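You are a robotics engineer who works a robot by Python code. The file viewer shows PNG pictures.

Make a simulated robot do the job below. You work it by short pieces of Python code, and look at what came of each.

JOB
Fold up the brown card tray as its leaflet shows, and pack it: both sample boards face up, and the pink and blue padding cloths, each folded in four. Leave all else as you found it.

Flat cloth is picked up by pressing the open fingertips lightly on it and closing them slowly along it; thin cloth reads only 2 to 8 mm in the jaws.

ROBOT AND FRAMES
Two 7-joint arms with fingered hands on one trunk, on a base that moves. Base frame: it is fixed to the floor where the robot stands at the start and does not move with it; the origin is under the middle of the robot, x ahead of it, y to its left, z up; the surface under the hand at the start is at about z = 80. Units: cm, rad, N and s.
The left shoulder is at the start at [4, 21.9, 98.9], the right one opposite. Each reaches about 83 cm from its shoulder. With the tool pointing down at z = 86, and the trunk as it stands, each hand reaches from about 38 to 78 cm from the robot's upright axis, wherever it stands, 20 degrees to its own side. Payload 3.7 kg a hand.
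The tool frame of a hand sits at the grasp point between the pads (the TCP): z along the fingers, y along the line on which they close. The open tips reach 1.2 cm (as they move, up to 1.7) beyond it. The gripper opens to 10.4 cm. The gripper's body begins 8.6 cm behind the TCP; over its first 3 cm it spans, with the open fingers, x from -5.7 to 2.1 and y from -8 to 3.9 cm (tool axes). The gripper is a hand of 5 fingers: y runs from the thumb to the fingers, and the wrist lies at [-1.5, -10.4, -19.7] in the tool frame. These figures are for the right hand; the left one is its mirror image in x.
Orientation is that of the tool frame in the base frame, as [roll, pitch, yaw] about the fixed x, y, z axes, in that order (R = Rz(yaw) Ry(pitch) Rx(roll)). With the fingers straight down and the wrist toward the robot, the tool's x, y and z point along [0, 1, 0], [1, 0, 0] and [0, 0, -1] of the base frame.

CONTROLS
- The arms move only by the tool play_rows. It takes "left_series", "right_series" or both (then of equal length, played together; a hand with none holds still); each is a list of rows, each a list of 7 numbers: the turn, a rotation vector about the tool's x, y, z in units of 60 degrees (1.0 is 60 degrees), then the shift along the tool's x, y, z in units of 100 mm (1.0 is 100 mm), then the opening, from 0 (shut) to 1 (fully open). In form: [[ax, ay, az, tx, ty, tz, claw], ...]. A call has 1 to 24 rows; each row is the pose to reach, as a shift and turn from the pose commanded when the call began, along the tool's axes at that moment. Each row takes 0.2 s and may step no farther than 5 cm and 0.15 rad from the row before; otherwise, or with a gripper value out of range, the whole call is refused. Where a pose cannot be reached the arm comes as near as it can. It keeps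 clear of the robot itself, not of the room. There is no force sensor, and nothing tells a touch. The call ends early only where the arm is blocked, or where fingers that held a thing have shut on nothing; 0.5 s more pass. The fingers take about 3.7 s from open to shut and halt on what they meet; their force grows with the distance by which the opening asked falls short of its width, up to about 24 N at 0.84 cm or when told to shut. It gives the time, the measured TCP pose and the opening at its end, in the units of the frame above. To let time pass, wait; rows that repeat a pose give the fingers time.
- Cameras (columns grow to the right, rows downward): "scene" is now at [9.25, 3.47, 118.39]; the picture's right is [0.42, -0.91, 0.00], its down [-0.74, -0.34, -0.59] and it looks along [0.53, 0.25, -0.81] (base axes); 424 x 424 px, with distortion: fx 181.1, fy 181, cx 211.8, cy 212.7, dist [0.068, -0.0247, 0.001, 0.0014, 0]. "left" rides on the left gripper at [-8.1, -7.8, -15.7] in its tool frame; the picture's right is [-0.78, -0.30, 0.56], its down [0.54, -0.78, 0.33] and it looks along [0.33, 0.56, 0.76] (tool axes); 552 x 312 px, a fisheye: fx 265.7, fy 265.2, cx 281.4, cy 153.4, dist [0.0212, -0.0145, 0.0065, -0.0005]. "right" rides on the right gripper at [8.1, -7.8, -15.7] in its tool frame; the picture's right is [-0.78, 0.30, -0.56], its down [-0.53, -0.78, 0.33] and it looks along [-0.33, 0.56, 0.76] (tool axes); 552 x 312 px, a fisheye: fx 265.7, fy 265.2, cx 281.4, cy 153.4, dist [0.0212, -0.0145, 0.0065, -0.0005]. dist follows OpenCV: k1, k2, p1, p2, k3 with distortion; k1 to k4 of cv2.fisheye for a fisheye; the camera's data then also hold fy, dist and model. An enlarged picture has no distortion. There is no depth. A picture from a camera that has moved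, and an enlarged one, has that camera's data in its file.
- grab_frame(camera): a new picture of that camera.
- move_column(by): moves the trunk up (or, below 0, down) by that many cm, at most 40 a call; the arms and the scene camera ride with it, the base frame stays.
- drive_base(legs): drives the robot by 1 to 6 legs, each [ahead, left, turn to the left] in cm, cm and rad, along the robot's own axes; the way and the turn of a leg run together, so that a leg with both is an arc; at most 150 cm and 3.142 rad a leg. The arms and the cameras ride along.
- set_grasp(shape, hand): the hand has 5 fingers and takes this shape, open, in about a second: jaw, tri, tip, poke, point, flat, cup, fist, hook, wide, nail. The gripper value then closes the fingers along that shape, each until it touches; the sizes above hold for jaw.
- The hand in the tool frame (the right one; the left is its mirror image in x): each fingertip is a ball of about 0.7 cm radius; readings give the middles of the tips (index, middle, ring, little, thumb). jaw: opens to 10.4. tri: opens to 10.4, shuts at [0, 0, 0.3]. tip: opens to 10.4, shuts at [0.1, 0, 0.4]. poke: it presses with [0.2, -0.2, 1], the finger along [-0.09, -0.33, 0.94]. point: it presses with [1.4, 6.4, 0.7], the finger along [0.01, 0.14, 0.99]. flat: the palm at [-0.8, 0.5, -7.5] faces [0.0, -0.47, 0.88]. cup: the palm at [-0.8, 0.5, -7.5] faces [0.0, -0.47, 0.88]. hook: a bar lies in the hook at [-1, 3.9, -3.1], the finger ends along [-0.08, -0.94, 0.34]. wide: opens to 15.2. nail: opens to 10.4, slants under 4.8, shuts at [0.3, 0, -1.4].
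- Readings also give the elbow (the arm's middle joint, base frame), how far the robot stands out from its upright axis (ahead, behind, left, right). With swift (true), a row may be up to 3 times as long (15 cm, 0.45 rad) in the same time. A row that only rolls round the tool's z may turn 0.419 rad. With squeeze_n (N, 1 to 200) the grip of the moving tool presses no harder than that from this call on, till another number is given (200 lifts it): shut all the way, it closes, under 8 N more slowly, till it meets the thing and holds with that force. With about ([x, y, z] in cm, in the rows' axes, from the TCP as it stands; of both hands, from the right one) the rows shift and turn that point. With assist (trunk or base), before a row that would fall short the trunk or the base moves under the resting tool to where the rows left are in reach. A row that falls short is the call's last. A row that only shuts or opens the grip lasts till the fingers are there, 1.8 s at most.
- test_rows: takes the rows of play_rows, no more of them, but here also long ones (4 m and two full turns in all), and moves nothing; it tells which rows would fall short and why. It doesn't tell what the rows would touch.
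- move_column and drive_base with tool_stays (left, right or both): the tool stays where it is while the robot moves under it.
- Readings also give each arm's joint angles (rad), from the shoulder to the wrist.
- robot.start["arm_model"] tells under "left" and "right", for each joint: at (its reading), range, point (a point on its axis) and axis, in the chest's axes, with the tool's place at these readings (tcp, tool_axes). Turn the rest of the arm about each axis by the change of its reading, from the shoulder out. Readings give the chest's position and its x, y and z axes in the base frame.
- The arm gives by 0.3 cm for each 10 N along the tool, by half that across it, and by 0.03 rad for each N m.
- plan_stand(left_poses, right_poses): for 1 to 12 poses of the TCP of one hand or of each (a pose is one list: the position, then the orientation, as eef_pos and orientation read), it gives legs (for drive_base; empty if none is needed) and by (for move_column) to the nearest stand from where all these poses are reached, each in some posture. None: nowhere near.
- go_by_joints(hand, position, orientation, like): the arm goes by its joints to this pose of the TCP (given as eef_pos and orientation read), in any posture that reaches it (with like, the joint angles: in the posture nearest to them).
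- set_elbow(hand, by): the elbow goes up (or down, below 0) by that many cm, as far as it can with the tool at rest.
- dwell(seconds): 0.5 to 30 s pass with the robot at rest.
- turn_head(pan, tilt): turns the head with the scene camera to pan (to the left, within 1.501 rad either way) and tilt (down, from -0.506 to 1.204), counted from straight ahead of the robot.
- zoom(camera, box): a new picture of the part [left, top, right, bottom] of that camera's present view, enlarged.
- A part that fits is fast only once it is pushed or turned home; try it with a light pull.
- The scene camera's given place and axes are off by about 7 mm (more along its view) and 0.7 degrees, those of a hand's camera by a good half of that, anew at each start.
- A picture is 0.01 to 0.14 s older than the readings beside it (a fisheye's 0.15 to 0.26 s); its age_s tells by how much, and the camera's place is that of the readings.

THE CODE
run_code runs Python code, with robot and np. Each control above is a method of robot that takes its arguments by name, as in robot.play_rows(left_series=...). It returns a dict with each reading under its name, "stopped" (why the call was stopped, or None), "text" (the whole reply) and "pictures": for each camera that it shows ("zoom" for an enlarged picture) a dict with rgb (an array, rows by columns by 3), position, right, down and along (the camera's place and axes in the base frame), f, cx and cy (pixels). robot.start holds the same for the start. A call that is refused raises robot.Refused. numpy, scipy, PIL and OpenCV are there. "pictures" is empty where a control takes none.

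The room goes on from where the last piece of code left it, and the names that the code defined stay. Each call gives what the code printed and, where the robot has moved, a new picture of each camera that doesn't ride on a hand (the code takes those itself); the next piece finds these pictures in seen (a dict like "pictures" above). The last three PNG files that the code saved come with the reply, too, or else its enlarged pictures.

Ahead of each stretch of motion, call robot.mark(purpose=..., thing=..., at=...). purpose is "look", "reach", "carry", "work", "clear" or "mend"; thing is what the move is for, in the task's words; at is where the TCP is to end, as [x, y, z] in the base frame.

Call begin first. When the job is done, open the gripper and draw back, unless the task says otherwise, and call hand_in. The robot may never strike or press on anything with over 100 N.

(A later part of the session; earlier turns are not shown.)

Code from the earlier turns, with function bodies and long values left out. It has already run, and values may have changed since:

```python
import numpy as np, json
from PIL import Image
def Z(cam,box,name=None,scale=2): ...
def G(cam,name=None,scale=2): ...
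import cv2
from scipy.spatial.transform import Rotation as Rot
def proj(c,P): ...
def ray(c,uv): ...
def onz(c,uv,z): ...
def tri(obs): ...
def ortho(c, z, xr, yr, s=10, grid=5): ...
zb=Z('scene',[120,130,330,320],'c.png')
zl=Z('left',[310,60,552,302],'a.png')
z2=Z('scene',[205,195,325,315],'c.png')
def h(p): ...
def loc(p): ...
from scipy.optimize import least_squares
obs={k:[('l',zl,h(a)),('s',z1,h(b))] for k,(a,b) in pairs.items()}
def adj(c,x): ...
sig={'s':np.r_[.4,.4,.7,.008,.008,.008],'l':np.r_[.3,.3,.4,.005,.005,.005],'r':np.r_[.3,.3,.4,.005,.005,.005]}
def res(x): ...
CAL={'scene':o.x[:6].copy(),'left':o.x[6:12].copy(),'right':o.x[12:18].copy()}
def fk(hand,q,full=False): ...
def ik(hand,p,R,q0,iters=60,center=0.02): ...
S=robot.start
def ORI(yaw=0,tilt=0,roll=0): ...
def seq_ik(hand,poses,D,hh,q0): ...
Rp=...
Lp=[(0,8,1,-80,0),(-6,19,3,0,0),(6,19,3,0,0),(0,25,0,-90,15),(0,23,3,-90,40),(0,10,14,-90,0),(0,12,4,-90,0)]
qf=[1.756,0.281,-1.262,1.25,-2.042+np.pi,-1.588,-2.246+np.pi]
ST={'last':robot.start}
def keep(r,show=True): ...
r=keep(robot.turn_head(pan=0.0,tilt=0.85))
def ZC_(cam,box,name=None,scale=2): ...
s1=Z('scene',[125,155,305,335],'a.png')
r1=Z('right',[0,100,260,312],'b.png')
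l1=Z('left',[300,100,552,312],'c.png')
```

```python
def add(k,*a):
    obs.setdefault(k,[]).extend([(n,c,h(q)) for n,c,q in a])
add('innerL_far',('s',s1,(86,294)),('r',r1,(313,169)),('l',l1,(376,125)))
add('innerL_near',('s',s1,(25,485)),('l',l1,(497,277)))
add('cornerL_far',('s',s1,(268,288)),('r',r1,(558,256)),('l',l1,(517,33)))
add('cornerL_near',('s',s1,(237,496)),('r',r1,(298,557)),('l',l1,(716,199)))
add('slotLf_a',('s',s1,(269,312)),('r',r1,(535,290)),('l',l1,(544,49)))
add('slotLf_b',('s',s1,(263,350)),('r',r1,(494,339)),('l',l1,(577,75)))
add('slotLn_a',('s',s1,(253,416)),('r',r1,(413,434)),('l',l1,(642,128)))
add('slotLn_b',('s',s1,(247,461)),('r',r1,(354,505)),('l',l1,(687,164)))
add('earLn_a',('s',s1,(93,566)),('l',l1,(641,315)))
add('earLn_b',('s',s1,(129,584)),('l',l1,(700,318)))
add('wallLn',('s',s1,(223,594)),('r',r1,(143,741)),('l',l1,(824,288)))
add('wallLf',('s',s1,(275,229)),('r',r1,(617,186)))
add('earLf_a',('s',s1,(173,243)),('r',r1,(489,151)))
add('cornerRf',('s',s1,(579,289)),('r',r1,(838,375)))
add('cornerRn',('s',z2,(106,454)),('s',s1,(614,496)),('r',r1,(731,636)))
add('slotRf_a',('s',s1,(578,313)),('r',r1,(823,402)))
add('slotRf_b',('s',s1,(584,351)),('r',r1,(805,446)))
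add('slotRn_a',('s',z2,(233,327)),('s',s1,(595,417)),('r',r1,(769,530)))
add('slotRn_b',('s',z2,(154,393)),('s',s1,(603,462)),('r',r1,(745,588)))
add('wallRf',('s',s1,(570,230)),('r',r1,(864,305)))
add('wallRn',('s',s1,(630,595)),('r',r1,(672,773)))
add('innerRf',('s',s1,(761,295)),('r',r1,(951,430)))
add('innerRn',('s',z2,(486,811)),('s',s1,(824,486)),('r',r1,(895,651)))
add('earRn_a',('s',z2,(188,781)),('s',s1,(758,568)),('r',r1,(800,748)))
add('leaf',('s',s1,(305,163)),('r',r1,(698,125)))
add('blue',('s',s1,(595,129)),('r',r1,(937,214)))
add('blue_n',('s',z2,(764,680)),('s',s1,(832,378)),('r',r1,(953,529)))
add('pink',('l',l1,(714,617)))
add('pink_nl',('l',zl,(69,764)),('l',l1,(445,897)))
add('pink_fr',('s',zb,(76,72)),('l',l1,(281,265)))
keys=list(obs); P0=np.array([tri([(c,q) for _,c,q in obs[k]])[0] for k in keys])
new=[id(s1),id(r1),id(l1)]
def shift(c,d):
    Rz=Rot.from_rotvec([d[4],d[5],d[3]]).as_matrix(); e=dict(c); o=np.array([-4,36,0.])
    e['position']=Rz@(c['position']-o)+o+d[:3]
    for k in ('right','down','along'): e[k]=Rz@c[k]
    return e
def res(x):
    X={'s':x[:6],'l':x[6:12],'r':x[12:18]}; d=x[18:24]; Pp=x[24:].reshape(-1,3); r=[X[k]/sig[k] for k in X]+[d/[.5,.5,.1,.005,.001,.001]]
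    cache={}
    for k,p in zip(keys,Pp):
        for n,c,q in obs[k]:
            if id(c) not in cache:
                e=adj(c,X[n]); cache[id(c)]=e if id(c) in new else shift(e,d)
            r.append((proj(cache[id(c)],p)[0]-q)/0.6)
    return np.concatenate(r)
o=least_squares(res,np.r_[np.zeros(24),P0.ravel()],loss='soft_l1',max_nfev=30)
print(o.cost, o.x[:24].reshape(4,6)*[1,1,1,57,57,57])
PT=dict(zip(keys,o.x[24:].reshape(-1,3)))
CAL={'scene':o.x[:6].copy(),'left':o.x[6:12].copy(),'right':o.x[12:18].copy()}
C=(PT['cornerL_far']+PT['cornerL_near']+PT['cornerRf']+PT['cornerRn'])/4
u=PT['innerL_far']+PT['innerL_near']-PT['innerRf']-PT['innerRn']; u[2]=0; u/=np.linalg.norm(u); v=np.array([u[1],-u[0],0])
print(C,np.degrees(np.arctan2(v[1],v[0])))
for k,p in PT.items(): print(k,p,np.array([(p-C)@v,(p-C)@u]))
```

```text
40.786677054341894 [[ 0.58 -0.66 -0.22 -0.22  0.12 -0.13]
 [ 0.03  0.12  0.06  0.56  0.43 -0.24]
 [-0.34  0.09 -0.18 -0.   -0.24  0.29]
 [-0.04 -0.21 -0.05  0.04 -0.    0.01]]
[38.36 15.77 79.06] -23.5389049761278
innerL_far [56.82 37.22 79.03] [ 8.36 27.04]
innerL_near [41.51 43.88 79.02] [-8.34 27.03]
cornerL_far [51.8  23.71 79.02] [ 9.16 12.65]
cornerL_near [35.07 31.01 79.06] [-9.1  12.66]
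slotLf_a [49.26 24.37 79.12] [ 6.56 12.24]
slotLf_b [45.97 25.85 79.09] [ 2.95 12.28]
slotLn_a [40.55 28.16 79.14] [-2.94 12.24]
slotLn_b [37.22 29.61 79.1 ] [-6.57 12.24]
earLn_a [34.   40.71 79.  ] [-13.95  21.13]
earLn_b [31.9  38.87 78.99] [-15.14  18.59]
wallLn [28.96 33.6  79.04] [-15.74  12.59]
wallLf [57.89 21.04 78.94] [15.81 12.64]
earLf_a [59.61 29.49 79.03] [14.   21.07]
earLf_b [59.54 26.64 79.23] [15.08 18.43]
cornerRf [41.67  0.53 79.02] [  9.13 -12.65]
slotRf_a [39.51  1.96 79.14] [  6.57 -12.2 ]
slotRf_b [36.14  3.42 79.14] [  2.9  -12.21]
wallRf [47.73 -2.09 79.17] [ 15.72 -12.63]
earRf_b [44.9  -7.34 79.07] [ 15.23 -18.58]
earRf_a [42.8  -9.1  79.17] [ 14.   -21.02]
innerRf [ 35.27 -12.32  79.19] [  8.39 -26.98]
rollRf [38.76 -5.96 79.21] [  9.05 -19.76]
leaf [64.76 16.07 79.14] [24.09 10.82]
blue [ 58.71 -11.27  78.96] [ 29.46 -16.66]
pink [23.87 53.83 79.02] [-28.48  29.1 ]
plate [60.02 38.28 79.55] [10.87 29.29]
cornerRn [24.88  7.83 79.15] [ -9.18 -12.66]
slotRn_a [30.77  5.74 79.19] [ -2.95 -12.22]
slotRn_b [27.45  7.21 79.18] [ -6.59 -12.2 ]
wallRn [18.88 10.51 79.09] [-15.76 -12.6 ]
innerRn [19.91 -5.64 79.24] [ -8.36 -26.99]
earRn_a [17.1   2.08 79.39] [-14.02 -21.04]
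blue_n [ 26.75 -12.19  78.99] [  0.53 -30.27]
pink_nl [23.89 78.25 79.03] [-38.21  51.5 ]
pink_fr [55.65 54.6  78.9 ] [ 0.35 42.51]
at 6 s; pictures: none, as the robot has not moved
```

```python
ZT=78.9
BF={'o':np.array([C[0],C[1],ZT]),'yaw':-23.54}
def BR(): return Rot.from_euler('z',BF['yaw'],degrees=True).as_matrix()
def B(f,l,z): return BF['o']+BR()@np.array([f,l,z],float)
def toB(p): return BR().T@(np.array(p)-BF['o'])
def BO(yaw=0,tilt=0,roll=0): return BR()@ORI(yaw,tilt,roll)
def meas(hand,r=None):
    r=r or ST['last']; return np.array(r[hand+'_eef_pos']),Rot.from_euler('xyz',r[hand+'_orientation']).as_matrix()
CMD={}
def sync(hand,op=None):
    p,R=meas(hand); CMD[hand]=[p,R,(CMD[hand][2] if op is None else op)]
sync('left',1.);sync('right',1.)
def tips(hand,r=None):
    r=r or ST['last']; p,R=meas(hand,r); return p+np.array(r[hand+'_fingertips'])@R.T
def dense(start,wps,v=3.5,w=0.125,do=0.12):
    # wps: (p,R,op[,speed]) -> evenly timed rows along the polyline
    P=[start[0]];Rs=[start[1]];O=[start[2]];T=[0.]
    for wp in wps:
        p,R,op=wp[:3]; vv=wp[3] if len(wp)>3 else v
        p=P[-1] if p is None else np.array(p,float); R=Rs[-1] if R is None else R; op=O[-1] if op is None else op
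        dt=max(np.linalg.norm(p-P[-1])/vv,np.linalg.norm(Rot.from_matrix(Rs[-1].T@R).as_rotvec())/w,abs(op-O[-1])/do,1e-3)
        P.append(p);Rs.append(R);O.append(op);T.append(T[-1]+dt)
    return P,Rs,O,np.array(T)
def sample(D,n):
    P,Rs,O,T=D; out=[]
    for t in np.linspace(0,T[-1],n+1)[1:]:
        i=min(max(np.searchsorted(T,t),1),len(T)-1); s=(t-T[i-1])/(T[i]-T[i-1])
        out.append((P[i-1]+s*(P[i]-P[i-1]),Rs[i-1]@Rot.from_rotvec(s*Rot.from_matrix(Rs[i-1].T@Rs[i]).as_rotvec()).as_matrix(),O[i-1]+s*(O[i]-O[i-1])))
    return out
def rows_of(c,S):
    return [[*map(float,Rot.from_matrix(c[1].T@R).as_rotvec()/(np.pi/3)),*map(float,c[1].T@(p-c[0])/10),float(np.clip(op,0,1))] for p,R,op in S]
def plan(left=None,right=None,hold=0,**k):
    D={hd:dense(CMD[hd],w,**k) for hd,w in (('left',left),('right',right)) if w}
    n=max(1,int(np.ceil(max(d[3][-1] for d in D.values())-1e-6)))
    Sx={hd:sample(d,n) for hd,d in D.items()}
    for hd in Sx: Sx[hd]+= [Sx[hd][-1]]*hold
    return Sx
def simq(Sx):
    r=ST['last']; cp=np.array(r['chest position']); cR=np.array(r['chest axes']).T
    if abs(np.arctan2(cR[1,0],cR[0,0])-r['robot x, y, heading'][2])>0.05: cR=cR.T
    for hd,S_ in Sx.items():
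        q=np.array(r[hd+'_joint angles']); ms=[]
        for p,R,op in S_:
            q,ep,er,m=ik(hd,cR.T@(p-cp),cR.T@R,q,iters=16,center=0.01); ms.append(m if ep<.3 and er<.02 else -1)
        print(hd,len(S_),'min margin %.2f at %d'%(min(ms),int(np.argmin(ms))),q)
def state(hands=('left','right')):
    r=ST['last']
    for hd in hands:
        p,R=meas(hd); c=CMD[hd]
        print(hd,'t',r['t'],'B',toB(p),'dev',BR().T@(p-c[0]),'rot',np.degrees(BR().T@Rot.from_matrix(R@c[1].T).as_rotvec()),'w',r[hd+'_width'],'q',np.array(r[hd+'_joint angles']))
        print('   tips tool',np.array(r[hd+'_fingertips'])[[0,1,2,4]].tolist(),'B',np.round([toB(t) for t in tips(hd)[[0,1,4]]],2).tolist())
def play(Sx,**kw):
    n=len(next(iter(Sx.values()))); nc=int(np.ceil(n/24)); m=int(np.ceil(n/nc))
    for i in range(0,n,m):
        a={hd+'_series':rows_of(CMD[hd],S_[i:i+m]) for hd,S_ in Sx.items()}
        r=keep(robot.play_rows(**a,**kw))
        for hd,S_ in Sx.items(): CMD[hd]=list(S_[i:i+m][-1])
        if r.get('stopped'):
            print(r['text'])
            for hd in Sx: sync(hd)
            return False
    return True
def mv(left=None,right=None,hold=0,kw={},**k):
    Sx=plan(left,right,hold,**k); ok=play(Sx,**kw); state(tuple(Sx)); return ok
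def at(tool_pt,p,R): return np.array(p)-R@np.array(tool_pt)
def eul(R): return [float(a) for a in Rot.from_matrix(R).as_euler('xyz')]
def L3(p): return [round(float(a),1) for a in p]
TH=np.array([0,-5.87,0.22])
Rr=BO(5,35); pr=at(TH,B(-17.5,-11.2,9),Rr)
rr=ST['last']; cp=np.array(rr['chest position']); cR=np.array(rr['chest axes']).T
print(cR[:,0])
if cR[1,0]>0: cR=cR.T
q=np.array(qf); 
for i in range(3): q,ep,er,m=ik('right',cR.T@(pr-cp),cR.T@Rr,q)
print(q,ep,er,m,pr)
for tl in (25,35,45):
    Rx=BO(5,tl); print(tl,ik('right',cR.T@(at(TH,B(-15,-11.2,-1.5),Rx)-cp),cR.T@Rx,q))
Sx=plan(left=[(B(-1.5,9,10),BO(-75,0),0.55),(B(-1.5,7,3.5),BO(-80,0),0.55,2.5)]); simq(Sx)
```

```text
[ 0.92 -0.4  -0.  ]
[-0.21  0.48 -0.63  2.48 -0.53 -1.33  0.62] 12.585889300867619 0.3169471707192382 0.0 [22.28 11.   91.45]
25 (array([-0.16,  0.48, -0.61,  2.43, -0.41, -1.17,  0.75]), np.float64(2.2539441496237913e-14), np.float64(4.707315859320462e-16), np.float64(0.04831440659963793))
35 (array([-0.24,  0.56, -0.68,  2.42, -0.7 , -1.  ,  0.97]), np.float64(5.390884505194122e-14), np.float64(4.885017327823724e-16), np.float64(0.06018108028472691))
45 (array([-0.32,  0.6 , -0.72,  2.37, -1.06, -0.88,  1.25]), np.float64(2.1972320632906738e-14), np.float64(5.904287030594586e-16), np.float64(0.11029366698143095))
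left 14 min margin 0.37 at 0 [ 1.1   0.65 -1.24  1.72  1.48 -1.06 -0.46]
at 6 s; pictures: none, as the robot has not moved
```

```python
IX=np.array([0.3,3,-0.3]); THn=np.array([0,-3,-0.3])
def chk(hand,poses,dz=0,db=0,q0=None):
    r=ST['last']; cR=np.array(r['chest axes']).T; cp=np.array(r['chest position'])+[0,0,dz]-db*cR[:,0]
    q=np.array(q0 if q0 is not None else r[hand+'_joint angles']); out=[]; T,Q=fk(hand,q)
    for p,R in poses:
        p=cR.T@(p-cp); R=cR.T@R; rv=Rot.from_matrix(R@Q.T).as_rotvec()
        for s in (0.25,0.5,0.75): q,*_=ik(hand,T+s*(p-T),Rot.from_rotvec(rv*s).as_matrix()@Q,q,iters=16)
        q,ep,er,m=ik(hand,p,R,q,iters=30); T,Q=p,R
        out.append('%.2f'%m if ep<.3 and er<.02 else 'X')
    return out,q
def PZ(pt,f,l,z,yaw,tilt,roll=0):
    R=BO(yaw,tilt,roll); return at(pt,B(f,l,z),R),R
ps=[PZ(TH,-17.8,-11.2,5,15,25),PZ(TH,-17.5,-11.2,-1.2,15,35),PZ(TH,-15,-11.2,-1,15,35),PZ(TH,-13.5,-10,3.6,15,30),PZ(TH,-9.7,-10,5.8,15,15),PZ(TH,-6.3,-10,5.2,10,15),PZ(IX,17,-6,3,0,-15),PZ(IX,17,-6,1,0,-15),PZ(IX,6,-6,5,0,-15),
 PZ(THn,0,-28,1,90,15),PZ(THn,0,-22,9,90,25),PZ(THn,0,-10,13,90,10),PZ(THn,0,-14,4,90,0)]
for dz,db in [(0,0),(4,0),(7,0),(0,4),(3,3)]:
    print(dz,db,*chk('right',ps,dz,db,qf))
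```

```text
0 0 ['X', '0.00', '0.04', 'X', '0.12', '0.24', '0.60', '0.64', '0.55', '0.63', '0.55', '0.66', '0.72'] [ 1.03  0.72 -1.07  1.59  1.65 -1.26 -0.88]
4 0 ['X', '0.13', '0.16', '0.06', '0.18', '0.30', '0.59', '0.60', '0.56', '0.64', '0.56', '0.69', '0.75'] [ 0.94  0.69 -1.05  1.54  1.6  -1.22 -0.94]
7 0 ['0.00', '0.23', '0.26', '0.14', '0.23', '0.35', '0.56', '0.56', '0.56', '0.64', '0.56', '0.71', '0.78'] [ 0.87  0.66 -1.03  1.49  1.56 -1.2  -0.99]
0 4 ['X', '0.08', '0.13', '0.07', '0.26', '0.38', '0.49', '0.49', '0.57', '0.53', '0.48', '0.62', '0.68'] [ 1.08  0.62 -1.07  1.38  1.67 -1.29 -0.98]
3 3 ['X', '0.15', '0.19', '0.11', '0.26', '0.38', '0.51', '0.50', '0.57', '0.56', '0.51', '0.65', '0.72'] [ 1.    0.63 -1.05  1.4   1.63 -1.26 -1.  ]
at 6 s; pictures: none, as the robot has not moved
```

```python
p1,R1=PZ(TH,-18,-11.2,9,15,10)
o_,q1=chk('right',[(p1,R1)],8,0,qf); print(o_,q1)
robot.mark(purpose='reach',thing='near long wall of the tray',at=L3(p1))
keep(robot.move_column(by=8))
keep(robot.set_grasp(shape='nail',hand='right'))
r=keep(robot.go_by_joints(hand='right',position=L3(p1),orientation=eul(R1),like=[float(a) for a in q1]))
print(r['text'])
sync('left');sync('right',1.)
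state()
```

```text
['X'] [ 0.94  0.91 -1.57  2.48  0.13 -1.42  1.4 ]
t: 13.6
left_eef_pos: [50.9, 53.77, 119.15]
left_orientation: [-3.134, -0.005, 1.159]
left_width: 10.38
left_shape: jaw
left_fingertips: [[-0.63, 5.77, 0.28], [1.02, 5.89, 0.42], [2.75, 6.04, -0.07], [4.23, 5.68, -1.93], [-0.08, -5.88, 0.18]]
left_joint angles: [1.496, 1.297, -0.791, 1.89, 1.422, -1.707, 0.506]
left_elbow: [29.39, 78.19, 120.49]
right_eef_pos: [23.16, 11.84, 89.01]
right_orientation: [2.967, 0.0, 1.422]
right_width: 10.41
right_shape: nail
right_fingertips: [[-0.01, 5.74, 0.19], [-0.83, -0.33, -4.74], [-2.44, -0.71, -5.56], [-3.69, -0.82, -6.13], [-0.02, -5.97, 0.14]]
right_joint angles: [0.873, 0.906, -1.503, 2.512, 0.129, -1.419, 1.353]
right_elbow: [-3.9, -13.91, 106.32]
trunk travel left (down, up): [-43.5, 3.6]
robot x, y, heading: [-4.16, 36.15, -0.415]
stands out: [51.0, 32.0, 59.0, 52.0]
chest position: [-4.08, 36.08, 119.75]
chest axes: [[0.9166, -0.3999, -0.0013], [0.3999, 0.9166, -0.0009], [0.0015, 0.0003, 1.0]]
head pan, tilt: [0.002, 0.848]
left t 13.6 B [-3.68 39.85 40.25] dev [0. 0. 0.] rot [0. 0. 0.] w 10.38 q [ 1.5   1.3  -0.79  1.89  1.42 -1.71  0.51]
   tips tool [[-0.63, 5.77, 0.28], [1.02, 5.89, 0.42], [2.75, 6.04, -0.07], [-0.08, -5.88, 0.18]] B [[2.09, 39.21, 39.92], [2.21, 40.86, 39.79], [-9.56, 39.77, 40.11]]
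right t 13.6 B [-12.36  -9.67  10.11] dev [0. 0. 0.] rot [0. 0. 0.] w 10.41 q [ 0.87  0.91 -1.5   2.51  0.13 -1.42  1.35]
   tips tool [[-0.01, 5.74, 0.19], [-0.83, -0.33, -4.74], [-2.44, -0.71, -5.56], [-0.02, -5.97, 0.14]] B [[-6.87, -8.21, 10.92], [-13.26, -10.77, 14.72], [-18.01, -11.21, 8.94]]
at 14 s; pictures: scene
```

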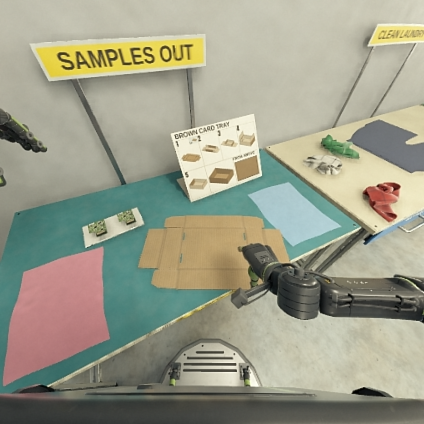

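```python
TH=np.array([0,-5.97,0.14])
robot.mark(purpose='reach',thing='base of the tray, to hold it down',at=L3(B(-1.5,7,2.6)))
Sx=plan(left=[(B(-1.5,12,13),BO(-70,0),0.55),(B(-1.5,7,6),BO(-80,0),0.55,3),(B(-1.5,7,2.6),BO(-80,0),0.55,1.8)],
        right=[(*PZ(TH,-17.7,-11.2,0.5,15,32),1.)],hold=1); simq(Sx)
play(Sx); state()
r1=ZC_('right',[130,130,330,312],'a.png')
l1=ZC_('left',[220,100,430,312],'b.png')
```

```text
left 17 min margin 0.38 at 0 [ 0.93  0.6  -1.25  1.59  1.4  -0.95 -0.6 ]
right 17 min margin -1.00 at 0 [ 0.18  0.91 -1.28  2.29 -0.81 -1.06  1.5 ]
left t 18.0 B [-1.48  6.94  2.72] dev [ 0.02 -0.06  0.12] rot [0.09 0.02 0.36] w 5.65 q [ 0.9   0.59 -1.2   1.6   1.36 -0.98 -0.59]
   tips tool [[-0.59, 3.65, 0.36], [1.11, 3.64, 0.38], [2.71, 3.67, 0.07], [0.05, -3.61, 0.35]] B [[-1.4, 3.24, 2.35], [0.27, 3.56, 2.33], [-2.08, 10.5, 2.38]]
right t 18.0 B [-12.87 -10.     3.85] dev [ 0.01 -0.09  0.07] rot [0.03 0.12 0.01] w 10.41 q [ 0.53  0.93 -1.68  2.3  -0.8  -1.23  1.68]
   tips tool [[-0.01, 5.74, 0.19], [-0.83, -0.33, -4.74], [-2.44, -0.71, -5.56], [-0.02, -5.97, 0.14]] B [[-8.06, -8.73, 6.72], [-15.34, -11.53, 7.7], [-17.69, -11.31, 0.58]]
at 18 s; pictures: scene, a.png, b.png
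```

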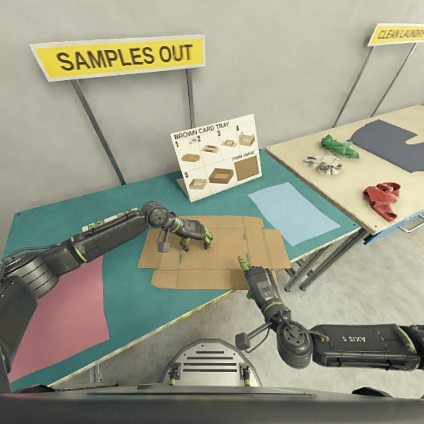

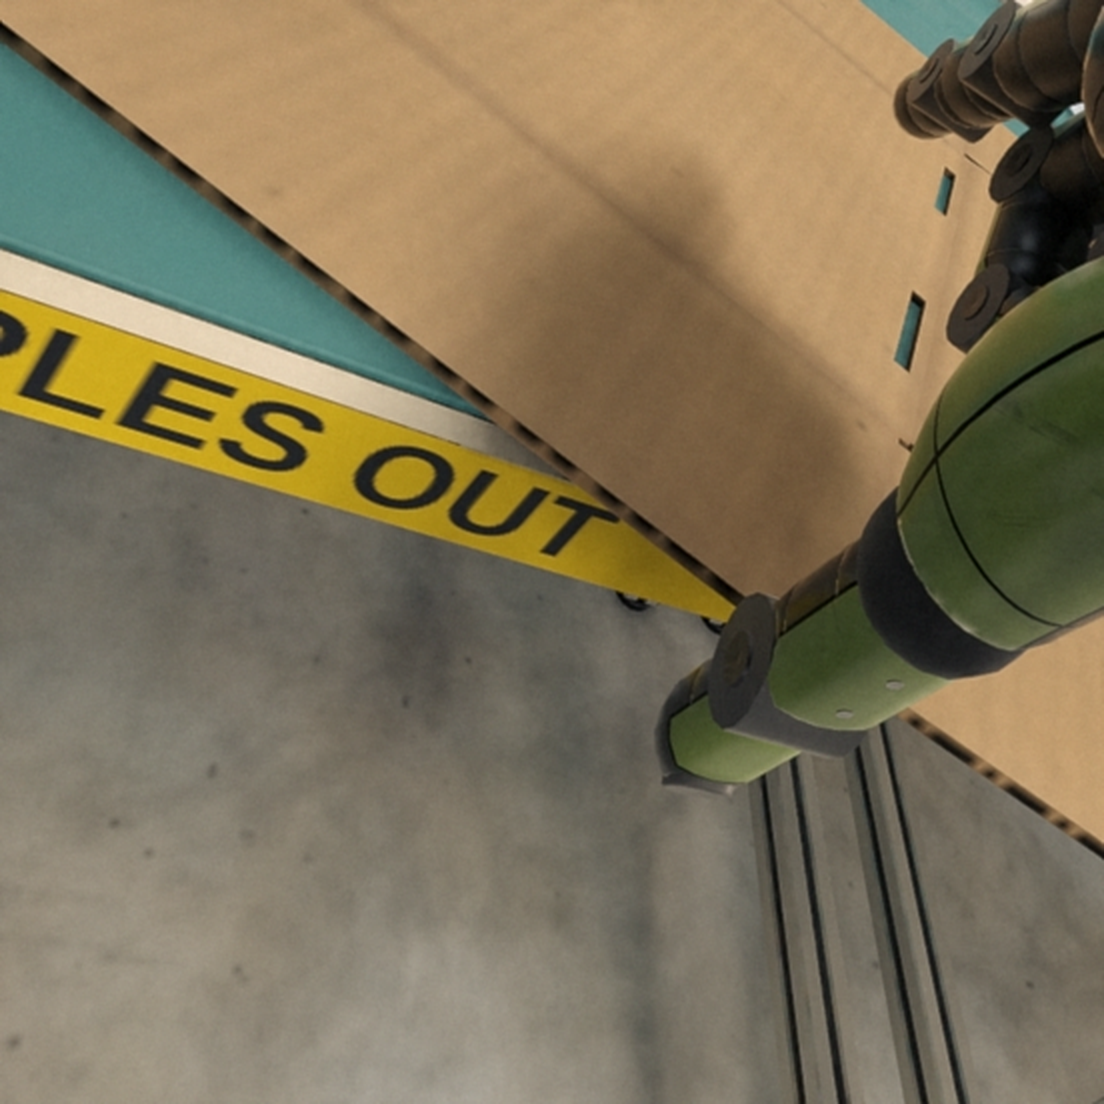

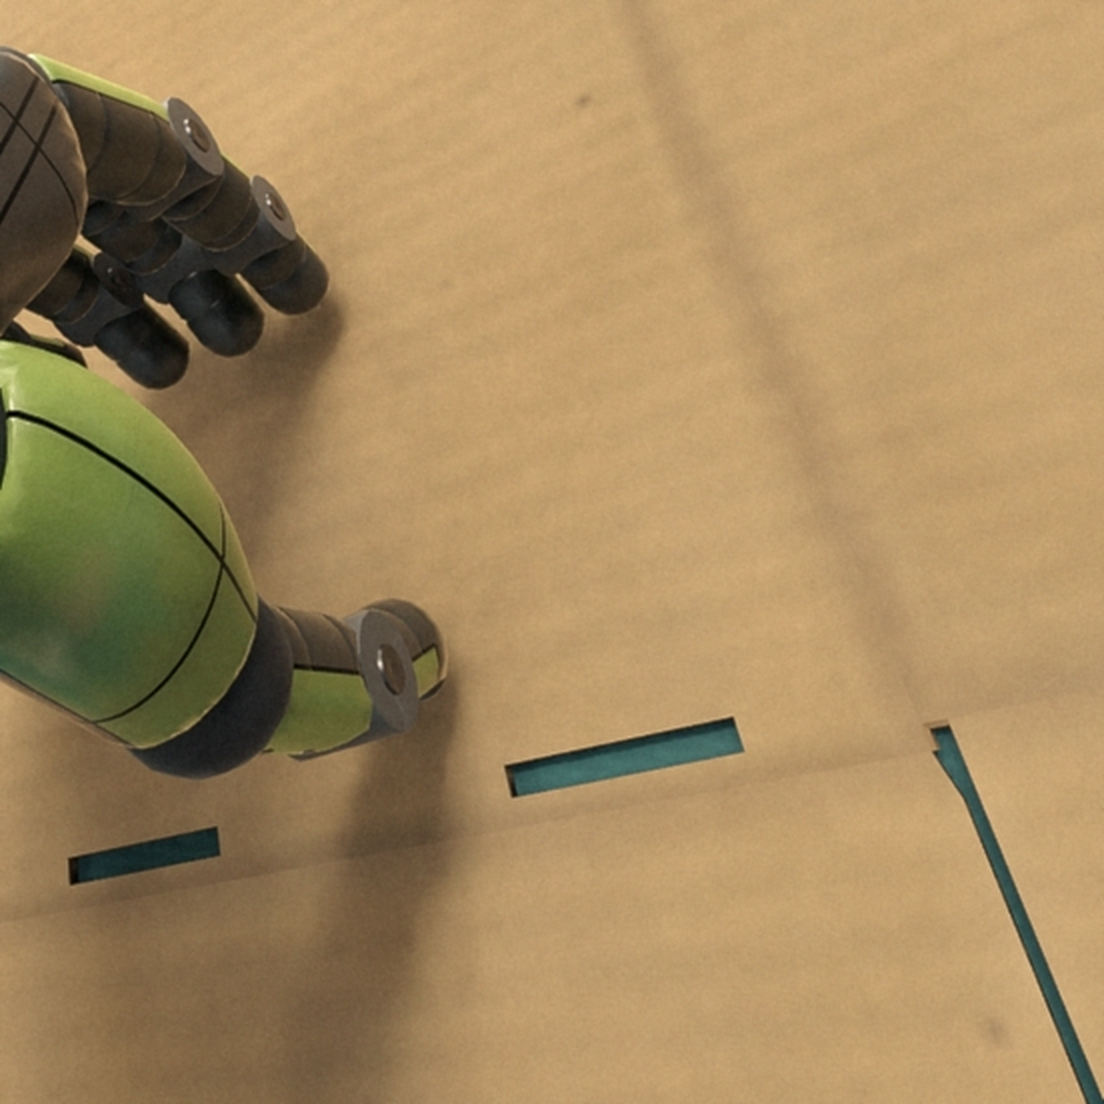

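```python
def fitB(c,pairs,rot=True):
    # pairs: (model xyz in B, pixel of the doubled picture) -> offset of the model in B
    def rs(x):
        Rz=Rot.from_euler('z',x[3] if rot else 0).as_matrix()
        return np.concatenate([proj(c,B(*(Rz@np.array(m,float)+x[:3])))[0]-h(q) for m,q in pairs]+[[x[3]*1e-3]])
    o=least_squares(rs,np.zeros(4)); print('fit',o.x[:3],'deg',round(np.degrees(o.x[3]),2),'rms',round(np.sqrt(2*o.cost/len(pairs)),2)); return o.x
fitB(l1,[((6.57,12.23,.18),(70,871)),((2.94,12.23,.18),(219,841)),((-2.94,12.23,.18),(509,782)),((-6.57,12.23,.18),(739,734)),((-9.13,12.65,.18),(935,722))])
print([toB(onz(r1,h(q),ZT+.18)) for q in [(0,20),(500,403),(1104,843),(952,174),(940,212),(918,296),(902,366),(902,440)]])
print('table edge',[toB(onz(r1,h(q),ZT)) for q in [(0,249),(490,421)]],[toB(onz(r1,h(q),ZT-.2)) for q in [(0,290),(560,476)]])
print('thickness px', toB(onz(r1,h((500,403)),ZT+.18)),[toB(onz(r1,h((492,415)),ZT+.18-t)) for t in (.1,.15,.2,.25,.3)])
for hd,c in (('right',r1),('left',l1)): print(hd,proj(c,tips(hd))*2)
```

```text
fit [-0.08 -0.05  0.05] deg 0.09 rms 1.41
[array([-14.91,   3.79,   0.18]), array([-14.81,  -5.53,   0.18]), array([-14.23, -18.27,   0.18]), array([  8.11, -12.22,   0.18]), array([  4.46, -12.15,   0.18]), array([ -1.57, -12.15,   0.18]), array([ -5.28, -12.21,   0.18]), array([ -7.96, -12.66,   0.18])]
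table edge [array([-18.02,   0.55,   0.  ]), array([-15.06,  -5.59,   0.  ])] [array([-18.33,   0.15,  -0.2 ]), array([-14.85,  -7.  ,  -0.2 ])]
thickness px [-14.81  -5.53   0.18] [array([-15.02,  -5.55,   0.08]), array([-14.96,  -5.55,   0.03]), array([-14.91,  -5.55,  -0.02]), array([-14.85,  -5.55,  -0.07]), array([-14.79,  -5.55,  -0.12])]
right [[ 960.81  111.03]
 [1122.19  351.05]
 [1248.34  421.08]
 [1346.21  464.93]
 [ 754.41  754.12]]
left [[271.35 284.43]
 [204.77 331.02]
 [133.8  366.76]
 [ 25.41 384.62]
 [371.84 675.62]]
at 18 s; pictures: none, as the robot has not moved
```

```python
def overlay(c,name,hands=(),segs=(),pts=(),scale=2,r=None):
    im=cv2.resize(c['rgb'],None,fx=scale,fy=scale,interpolation=cv2.INTER_CUBIC)
    def q(p): return tuple(int(round(a)) for a in np.clip(proj(c,p)[0]*scale+(scale-1)/2,-5000,5000))
    for hd in hands:
        for t in tips(hd,r):
            d=t-c['position']; d/=np.linalg.norm(d); e1=np.cross(d,[0.1,0.2,1]); e1/=np.linalg.norm(e1); e2=np.cross(d,e1)
            ring=[q(t+0.7*(np.cos(a)*e1+np.sin(a)*e2)) for a in np.linspace(0,2*np.pi,24)]
            cv2.polylines(im,[np.array(ring)],True,(255,0,255),1)
    for a,b in segs:
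        a=np.array(a);b=np.array(b); cv2.polylines(im,[np.array([q(a+(b-a)*s) for s in np.linspace(0,1,8)])],False,(255,0,0),1)
    for p in pts: cv2.circle(im,q(p),3,(0,0,255),-1)
    Image.fromarray(im).save(name)
r1raw=Z('right',[130,110,330,312]); l1raw=Z('left',[220,100,430,312])
print(r1raw['f'],l1raw['f'])
overlay(r1raw,'a.png',['right']); overlay(l1raw,'b.png',['left'])
s2raw=Z('scene',[170,200,290,320]); overlay(adj(s2raw,CAL['scene']),'c.png',['left','right'])
```

```text
576.6 554.2
at 18 s; pictures: a.png, b.png, c.png
```

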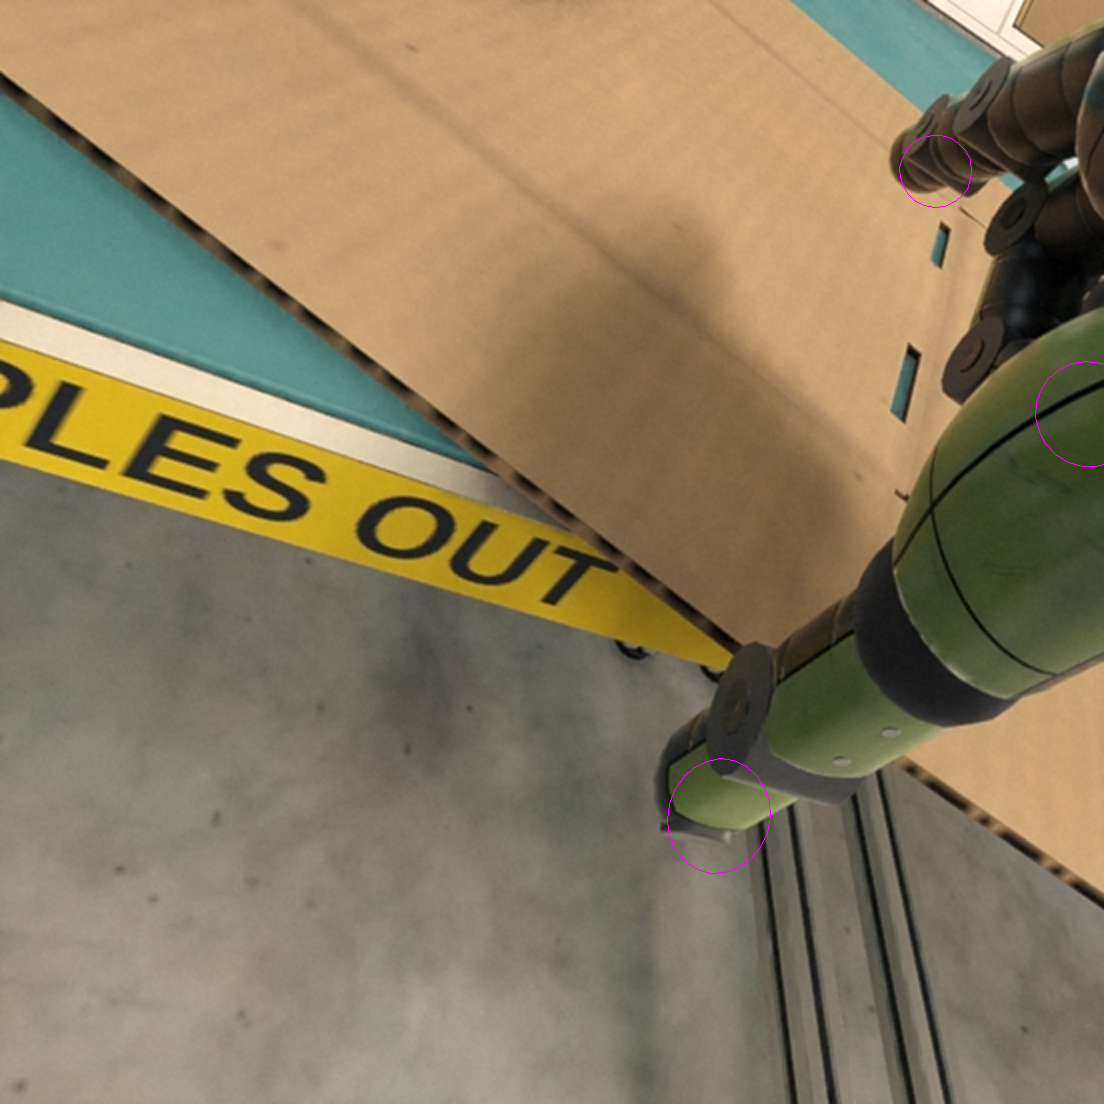

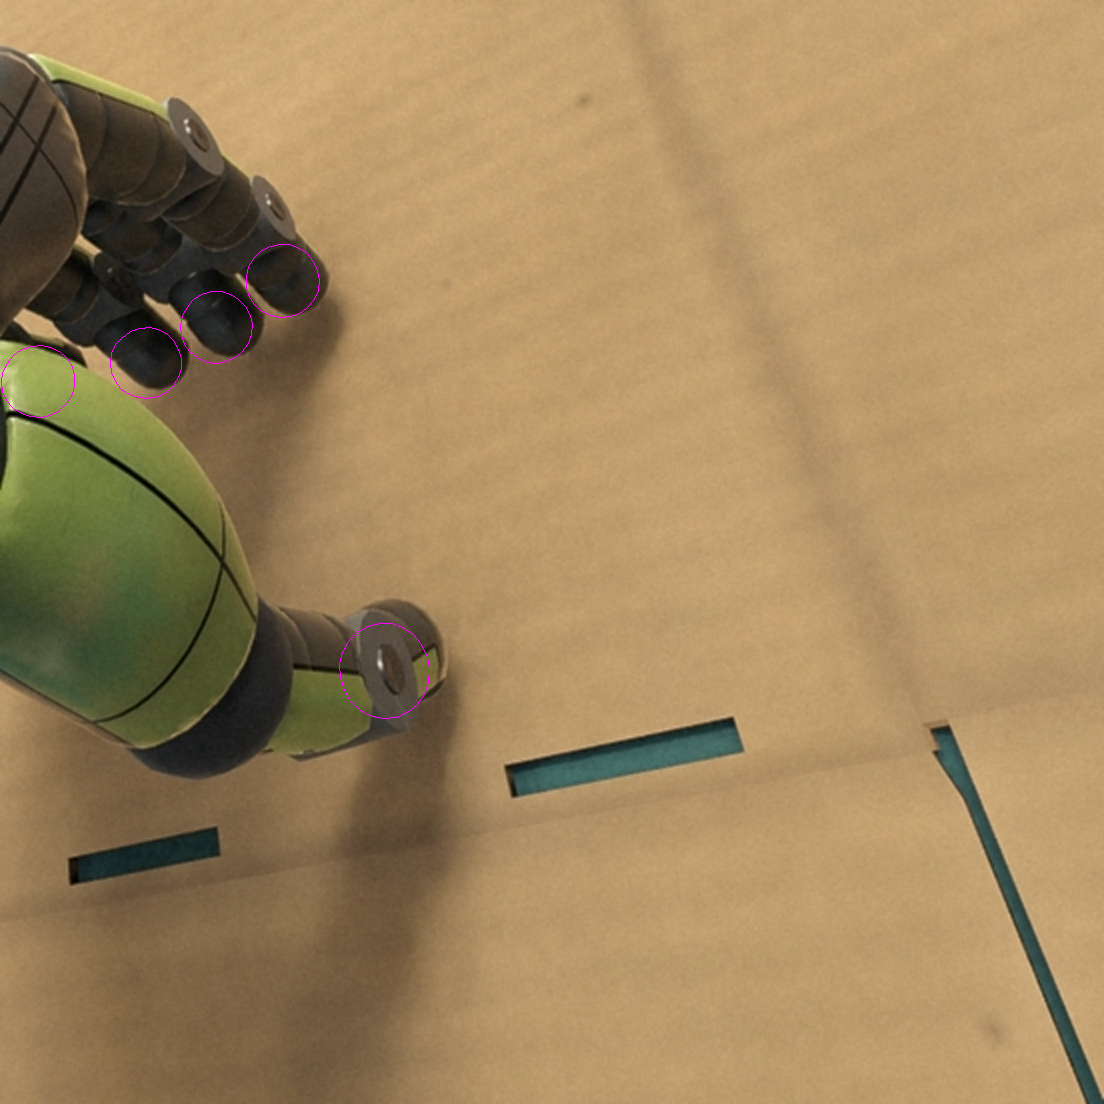

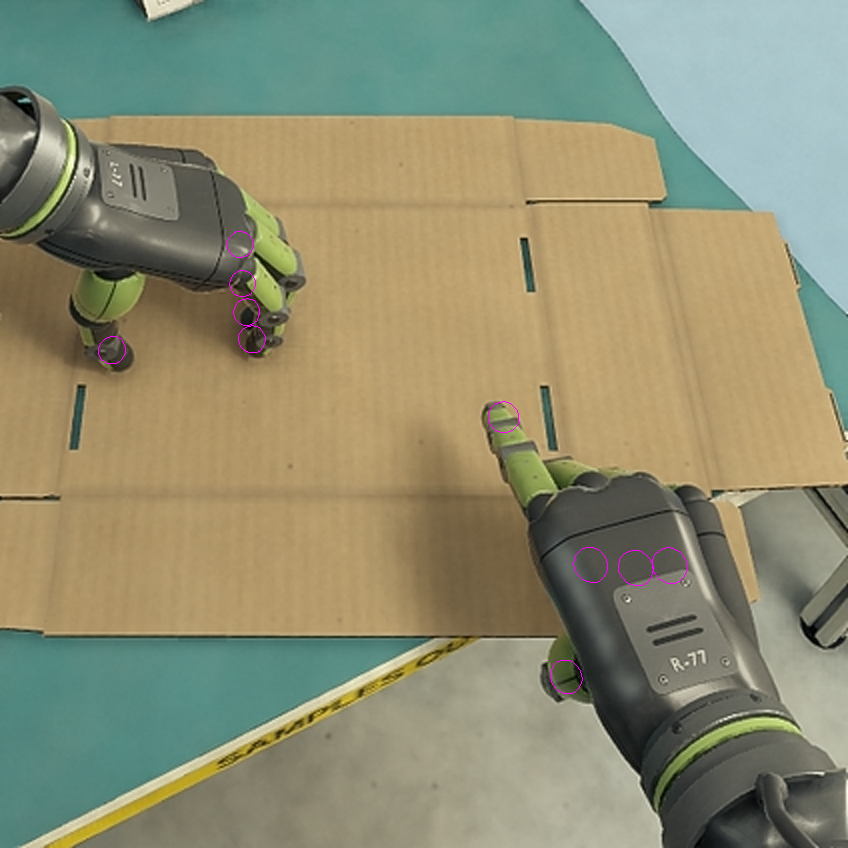

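```python
def calib(c,pts,pix):
    s=np.r_[.25,.25,.25,.004,.004,.004]
    f=lambda x: np.r_[((proj(adj(c,x),pts)-np.array([h(q) for q in pix]))/2.5).ravel(),x/s]
    o=least_squares(f,np.zeros(6)); print(o.x*[1,1,1,57,57,57],o.fun[:-6]*5); return o.x
CAL['right']=calib(r1raw,tips('right')[[0,4]],[(922,160),(708,780)])
CAL['left']=calib(l1raw,tips('left')[[0,1,2,4]],[(294,280),(229,322),(155,355),(400,648)])
r1=adj(r1raw,CAL['right']); l1=adj(l1raw,CAL['left'])
fitB(l1,[((6.57,12.23,.18),(70,871)),((2.94,12.23,.18),(219,841)),((-2.94,12.23,.18),(509,782)),((-6.57,12.23,.18),(739,734)),((-9.13,12.65,.18),(935,722))])
for z in (0.18,0.5,0.8,-0.2):
    print(z,np.array([toB(onz(r1,h(q),ZT+z))[:2] for q in [(0,72),(500,455),(1104,893),(945,225),(937,266),(914,348),(899,420),(897,492)]]).round(2).tolist())
r2=ZC_('right',[60,0,400,200],'a.png')
```

```text
[ 0.18  0.25 -0.32 -0.06  0.06 -0.01] [ 1.95 -2.52 -0.4   3.21]
[-0.21  0.12 -0.29 -0.   -0.02  0.07] [-0.33 -6.19 -0.82 -2.08  3.56  0.36 -3.21  7.21]
fit [0.18 0.26 0.65] deg 0.31 rms 1.48
0.18 [[-14.73, 3.45], [-14.57, -6.13], [-13.85, -19.42], [9.23, -12.97], [5.43, -13.06], [-0.82, -12.98], [-4.75, -13.07], [-7.51, -13.47]]
0.5 [[-15.1, 3.21], [-14.95, -6.14], [-14.24, -19.09], [8.27, -12.8], [4.56, -12.89], [-1.54, -12.81], [-5.36, -12.9], [-8.06, -13.29]]
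0.8 [[-15.45, 2.99], [-15.3, -6.14], [-14.61, -18.79], [7.36, -12.64], [3.75, -12.73], [-2.21, -12.66], [-5.94, -12.74], [-8.58, -13.12]]
-0.2 [[-14.29, 3.73], [-14.13, -6.13], [-13.38, -19.81], [10.37, -13.17], [6.46, -13.26], [0.02, -13.18], [-4.01, -13.27], [-6.86, -13.68]]
at 18 s; pictures: a.png
```

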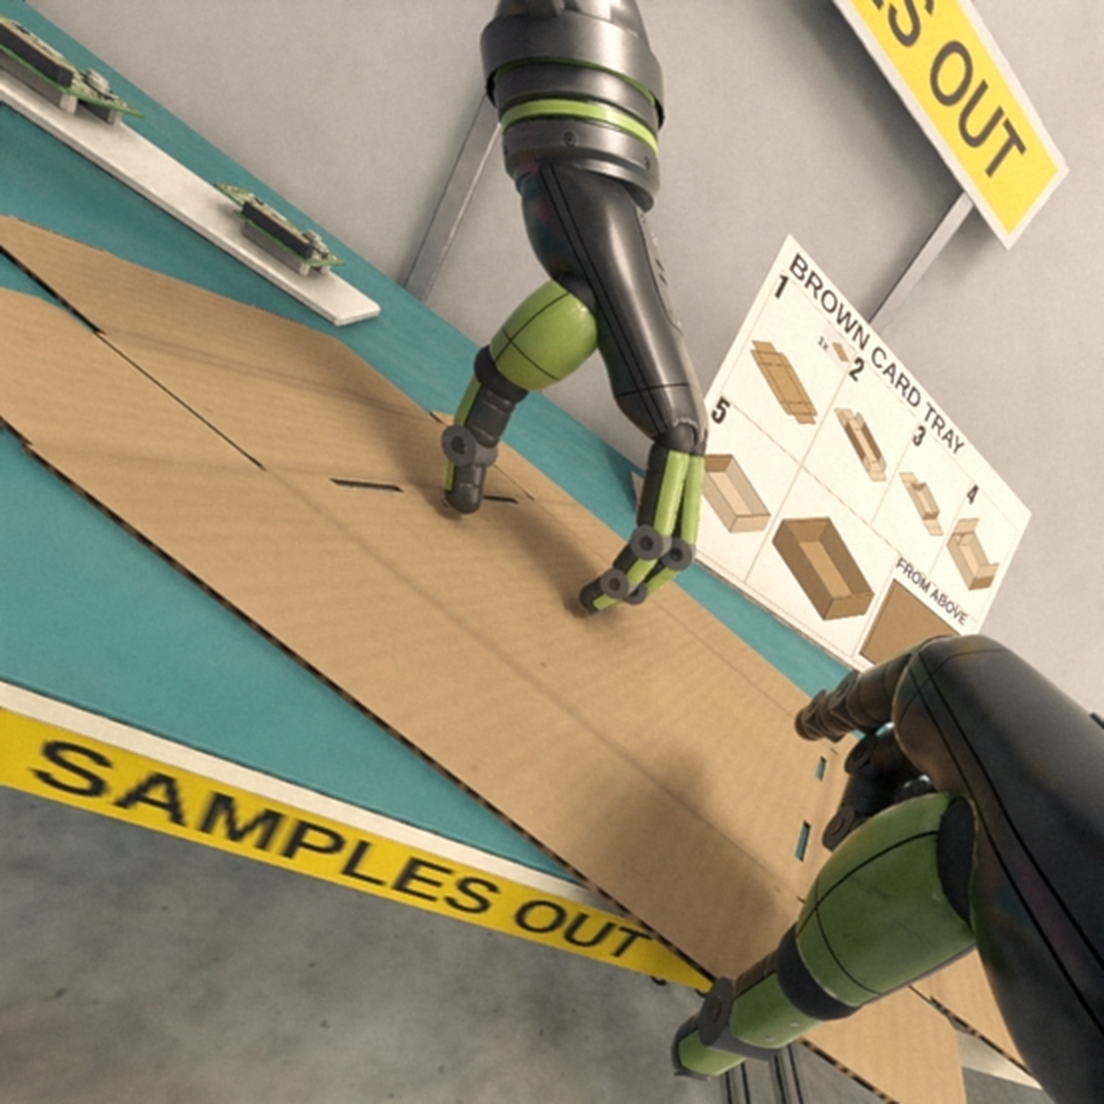

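```python
robot.mark(purpose='work',thing='hold the base of the tray down',at=L3(B(-1.5,7,1.7)))
mv(left=[(B(-1.5,7,1.8),None,None,0.4)],hold=1)
Z('right',[200,60,290,130],'a.png')
```

```text
left t 18.7 B [-1.47  6.86  2.19] dev [ 0.03 -0.14  0.39] rot [ 0.11 -0.1   0.36] w 5.65 q [ 0.89  0.58 -1.2   1.58  1.36 -0.97 -0.6 ]
   tips tool [[-0.59, 3.65, 0.36], [1.11, 3.64, 0.38], [2.71, 3.67, 0.07], [0.05, -3.61, 0.35]] B [[-1.39, 3.16, 1.82], [0.28, 3.48, 1.81], [-2.06, 10.42, 1.85]]
at 19 s; pictures: scene, a.png
```

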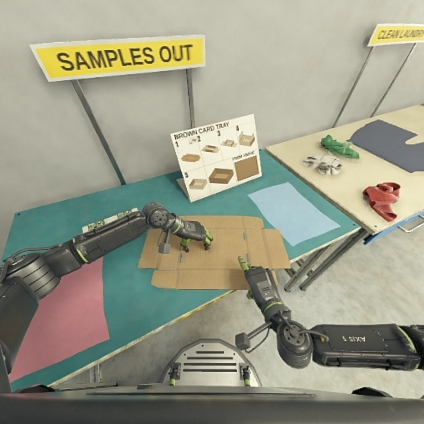

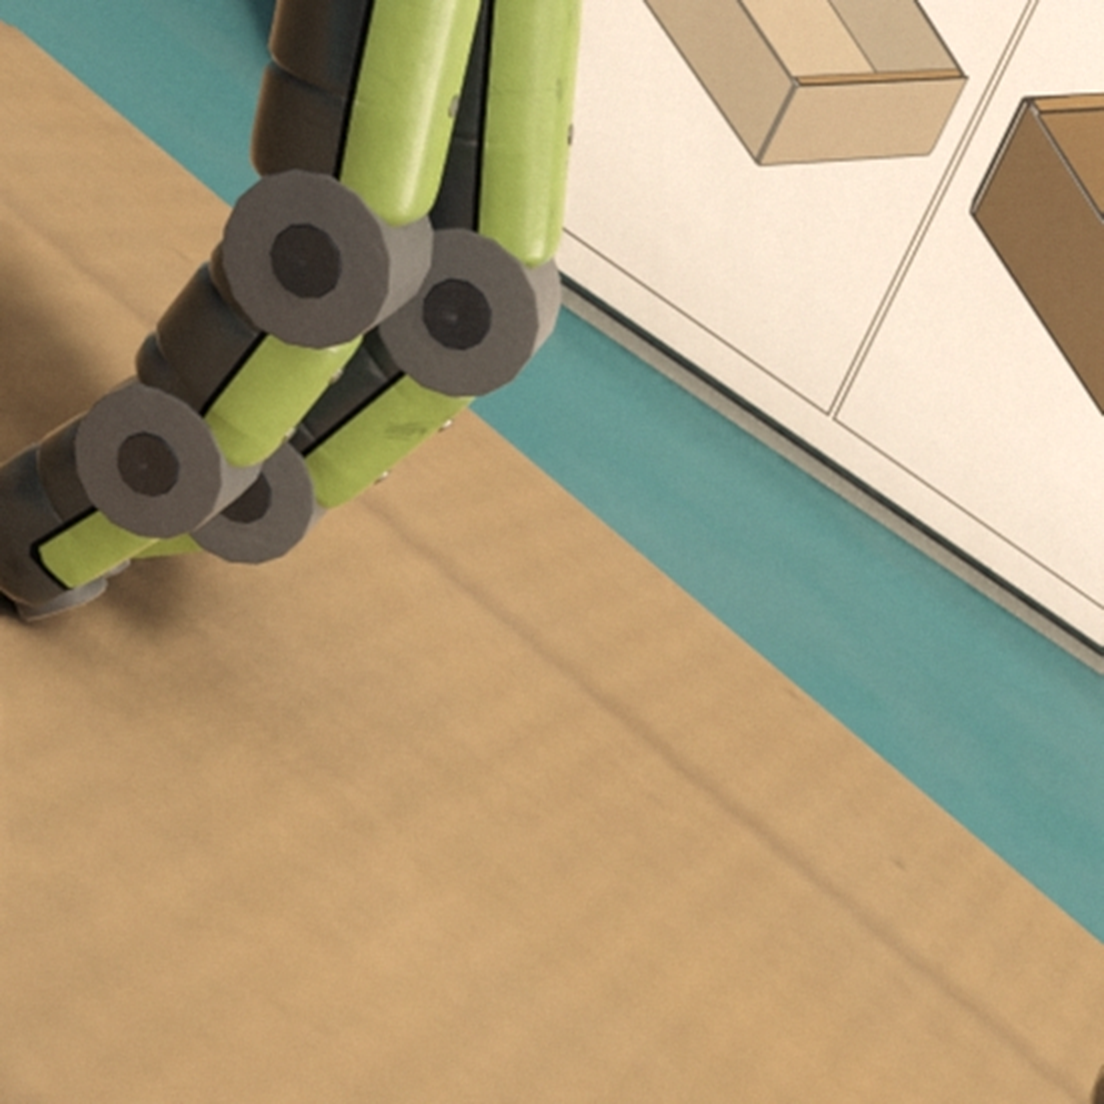

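```python
flat=[k for k in keys if k.startswith(('corner','slot'))]
P0=np.array([PT[k] for k in keys])
def res2(x):
    Pp=x[24:].reshape(-1,3)
    return np.r_[res(x),[(Pp[keys.index(k)][2]-79.88)/0.03 for k in flat]]
o=least_squares(res2,np.r_[np.zeros(24),P0.ravel()],loss='soft_l1',max_nfev=40)
print(o.cost, o.x[:24].reshape(4,6)*[1,1,1,57,57,57])
PT=dict(zip(keys,o.x[24:].reshape(-1,3)))
CAL['scene']=o.x[:6].copy()
C=(PT['cornerL_far']+PT['cornerL_near']+PT['cornerRf']+PT['cornerRn'])/4
u=PT['innerL_far']+PT['innerL_near']-PT['innerRf']-PT['innerRn']; u[2]=0; u/=np.linalg.norm(u); v=np.array([u[1],-u[0],0])
print(C,np.degrees(np.arctan2(v[1],v[0])))
for k,p in PT.items(): print(k,p,np.array([(p-C)@v,(p-C)@u]))
ZT=79.72; BF={'o':np.array([C[0],C[1],ZT]),'yaw':float(np.degrees(np.arctan2(v[1],v[0])))}
for nm,c,pts in (('l',l1,[(70,871),(219,841),(509,782),(739,734),(935,722)]),('r',r1,[(0,72),(500,455),(1104,893),(945,225),(937,266),(914,348),(899,420),(897,492),(0,300),(490,473)])):
    print(nm,np.array([toB(onz(c,h(q),ZT+.16))[:2] for q in pts]).round(2).tolist())
overlay(adj(s2raw,CAL['scene']),'c.png',['right'])
state()
```

```text
45.15101380577126 [[ 0.55 -0.82 -0.58 -0.13  0.12 -0.07]
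 [-0.06  0.05 -0.44  0.62  0.45 -0.22]
 [-0.18  0.21 -0.74  0.05 -0.22  0.34]
 [-0.03 -0.04  0.01  0.06 -0.02 -0.02]]
[38.13 15.92 79.87] -23.5596730286451
innerL_far [56.47 37.22 79.86] [ 8.31 26.86]
innerL_near [41.27 43.85 79.83] [-8.28 26.86]
cornerL_far [51.47 23.79 79.86] [ 9.09 12.55]
cornerL_near [34.87 31.06 79.87] [-9.04 12.58]
slotLf_a [48.98 24.47 79.89] [ 6.53 12.18]
slotLf_b [45.7  25.94 79.88] [ 2.94 12.21]
slotLn_a [40.32 28.24 79.89] [-2.91 12.17]
slotLn_b [37.01 29.68 79.88] [-6.52 12.16]
earLn_a [33.82 40.71 79.79] [-13.86  21.  ]
earLn_b [31.73 38.88 79.77] [-15.04  18.48]
wallLn [28.8  33.64 79.81] [-15.63  12.52]
wallLf [57.53 21.15 79.76] [15.7  12.55]
earLf_a [59.23 29.54 79.87] [13.9  20.92]
earLf_b [59.16 26.7  80.06] [14.97 18.29]
cornerRf [41.42  0.79 79.86] [  9.07 -12.55]
slotRf_a [39.26  2.19 79.89] [  6.53 -12.13]
slotRf_b [35.91  3.65 79.89] [  2.88 -12.13]
wallRf [47.43 -1.82 79.94] [ 15.62 -12.55]
earRf_b [44.62 -7.05 79.83] [ 15.13 -18.46]
earRf_a [42.53 -8.79 79.92] [ 13.92 -20.89]
innerRf [ 35.05 -11.99  79.93] [  8.34 -26.81]
rollRf [38.52 -5.67 79.96] [  8.99 -19.64]
leaf [64.35 16.22 79.98] [23.92 10.75]
blue [ 58.36 -10.95  79.73] [ 29.29 -16.55]
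pink [23.76 53.74 79.77] [-28.29  28.93]
plate [59.63 38.26 80.4 ] [10.78 29.07]
cornerRn [24.74  8.04 79.88] [ -9.12 -12.57]
slotRn_a [30.61  5.96 79.88] [ -2.91 -12.14]
slotRn_b [27.3   7.43 79.88] [ -6.53 -12.11]
wallRn [18.78 10.71 79.82] [-15.65 -12.51]
innerRn [19.79 -5.34 79.96] [ -8.31 -26.82]
earRn_a [17.    2.32 80.1 ] [-13.93 -20.91]
blue_n [ 26.58 -11.86  79.71] [  0.52 -30.08]
pink_nl [23.8  78.03 79.75] [-37.96  51.2 ]
pink_fr [55.32 54.47 79.76] [ 0.35 42.21]
l [[6.84, 12.46], [3.18, 12.47], [-2.6, 12.47], [-6.26, 12.45], [-8.76, 12.78]]
r [[-15.38, 2.8], [-15.24, -6.19], [-14.55, -18.66], [7.1, -12.59], [3.53, -12.68], [-2.33, -12.61], [-6.01, -12.7], [-8.61, -13.07], [-18.51, -0.39], [-15.68, -6.25]]
left t 18.7 B [-1.2   6.81  1.37] dev [ 0.03 -0.14  0.39] rot [ 0.11 -0.1   0.36] w 5.65 q [ 0.89  0.58 -1.2   1.58  1.36 -0.97 -0.6 ]
   tips tool [[-0.59, 3.65, 0.36], [1.11, 3.64, 0.38], [2.71, 3.67, 0.07], [0.05, -3.61, 0.35]] B [[-1.12, 3.11, 1.0], [0.55, 3.43, 0.99], [-1.8, 10.37, 1.03]]
right t 18.7 B [-12.62 -10.05   3.05] dev [-0.01 -0.09  0.09] rot [-0.03  0.11 -0.04] w 10.41 q [ 0.53  0.93 -1.68  2.3  -0.8  -1.23  1.68]
   tips tool [[-0.01, 5.74, 0.19], [-0.83, -0.33, -4.74], [-2.44, -0.71, -5.56], [-0.02, -5.97, 0.14]] B [[-7.81, -8.78, 5.92], [-15.09, -11.57, 6.9], [-17.44, -11.36, -0.22]]
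at 19 s; pictures: c.png
```

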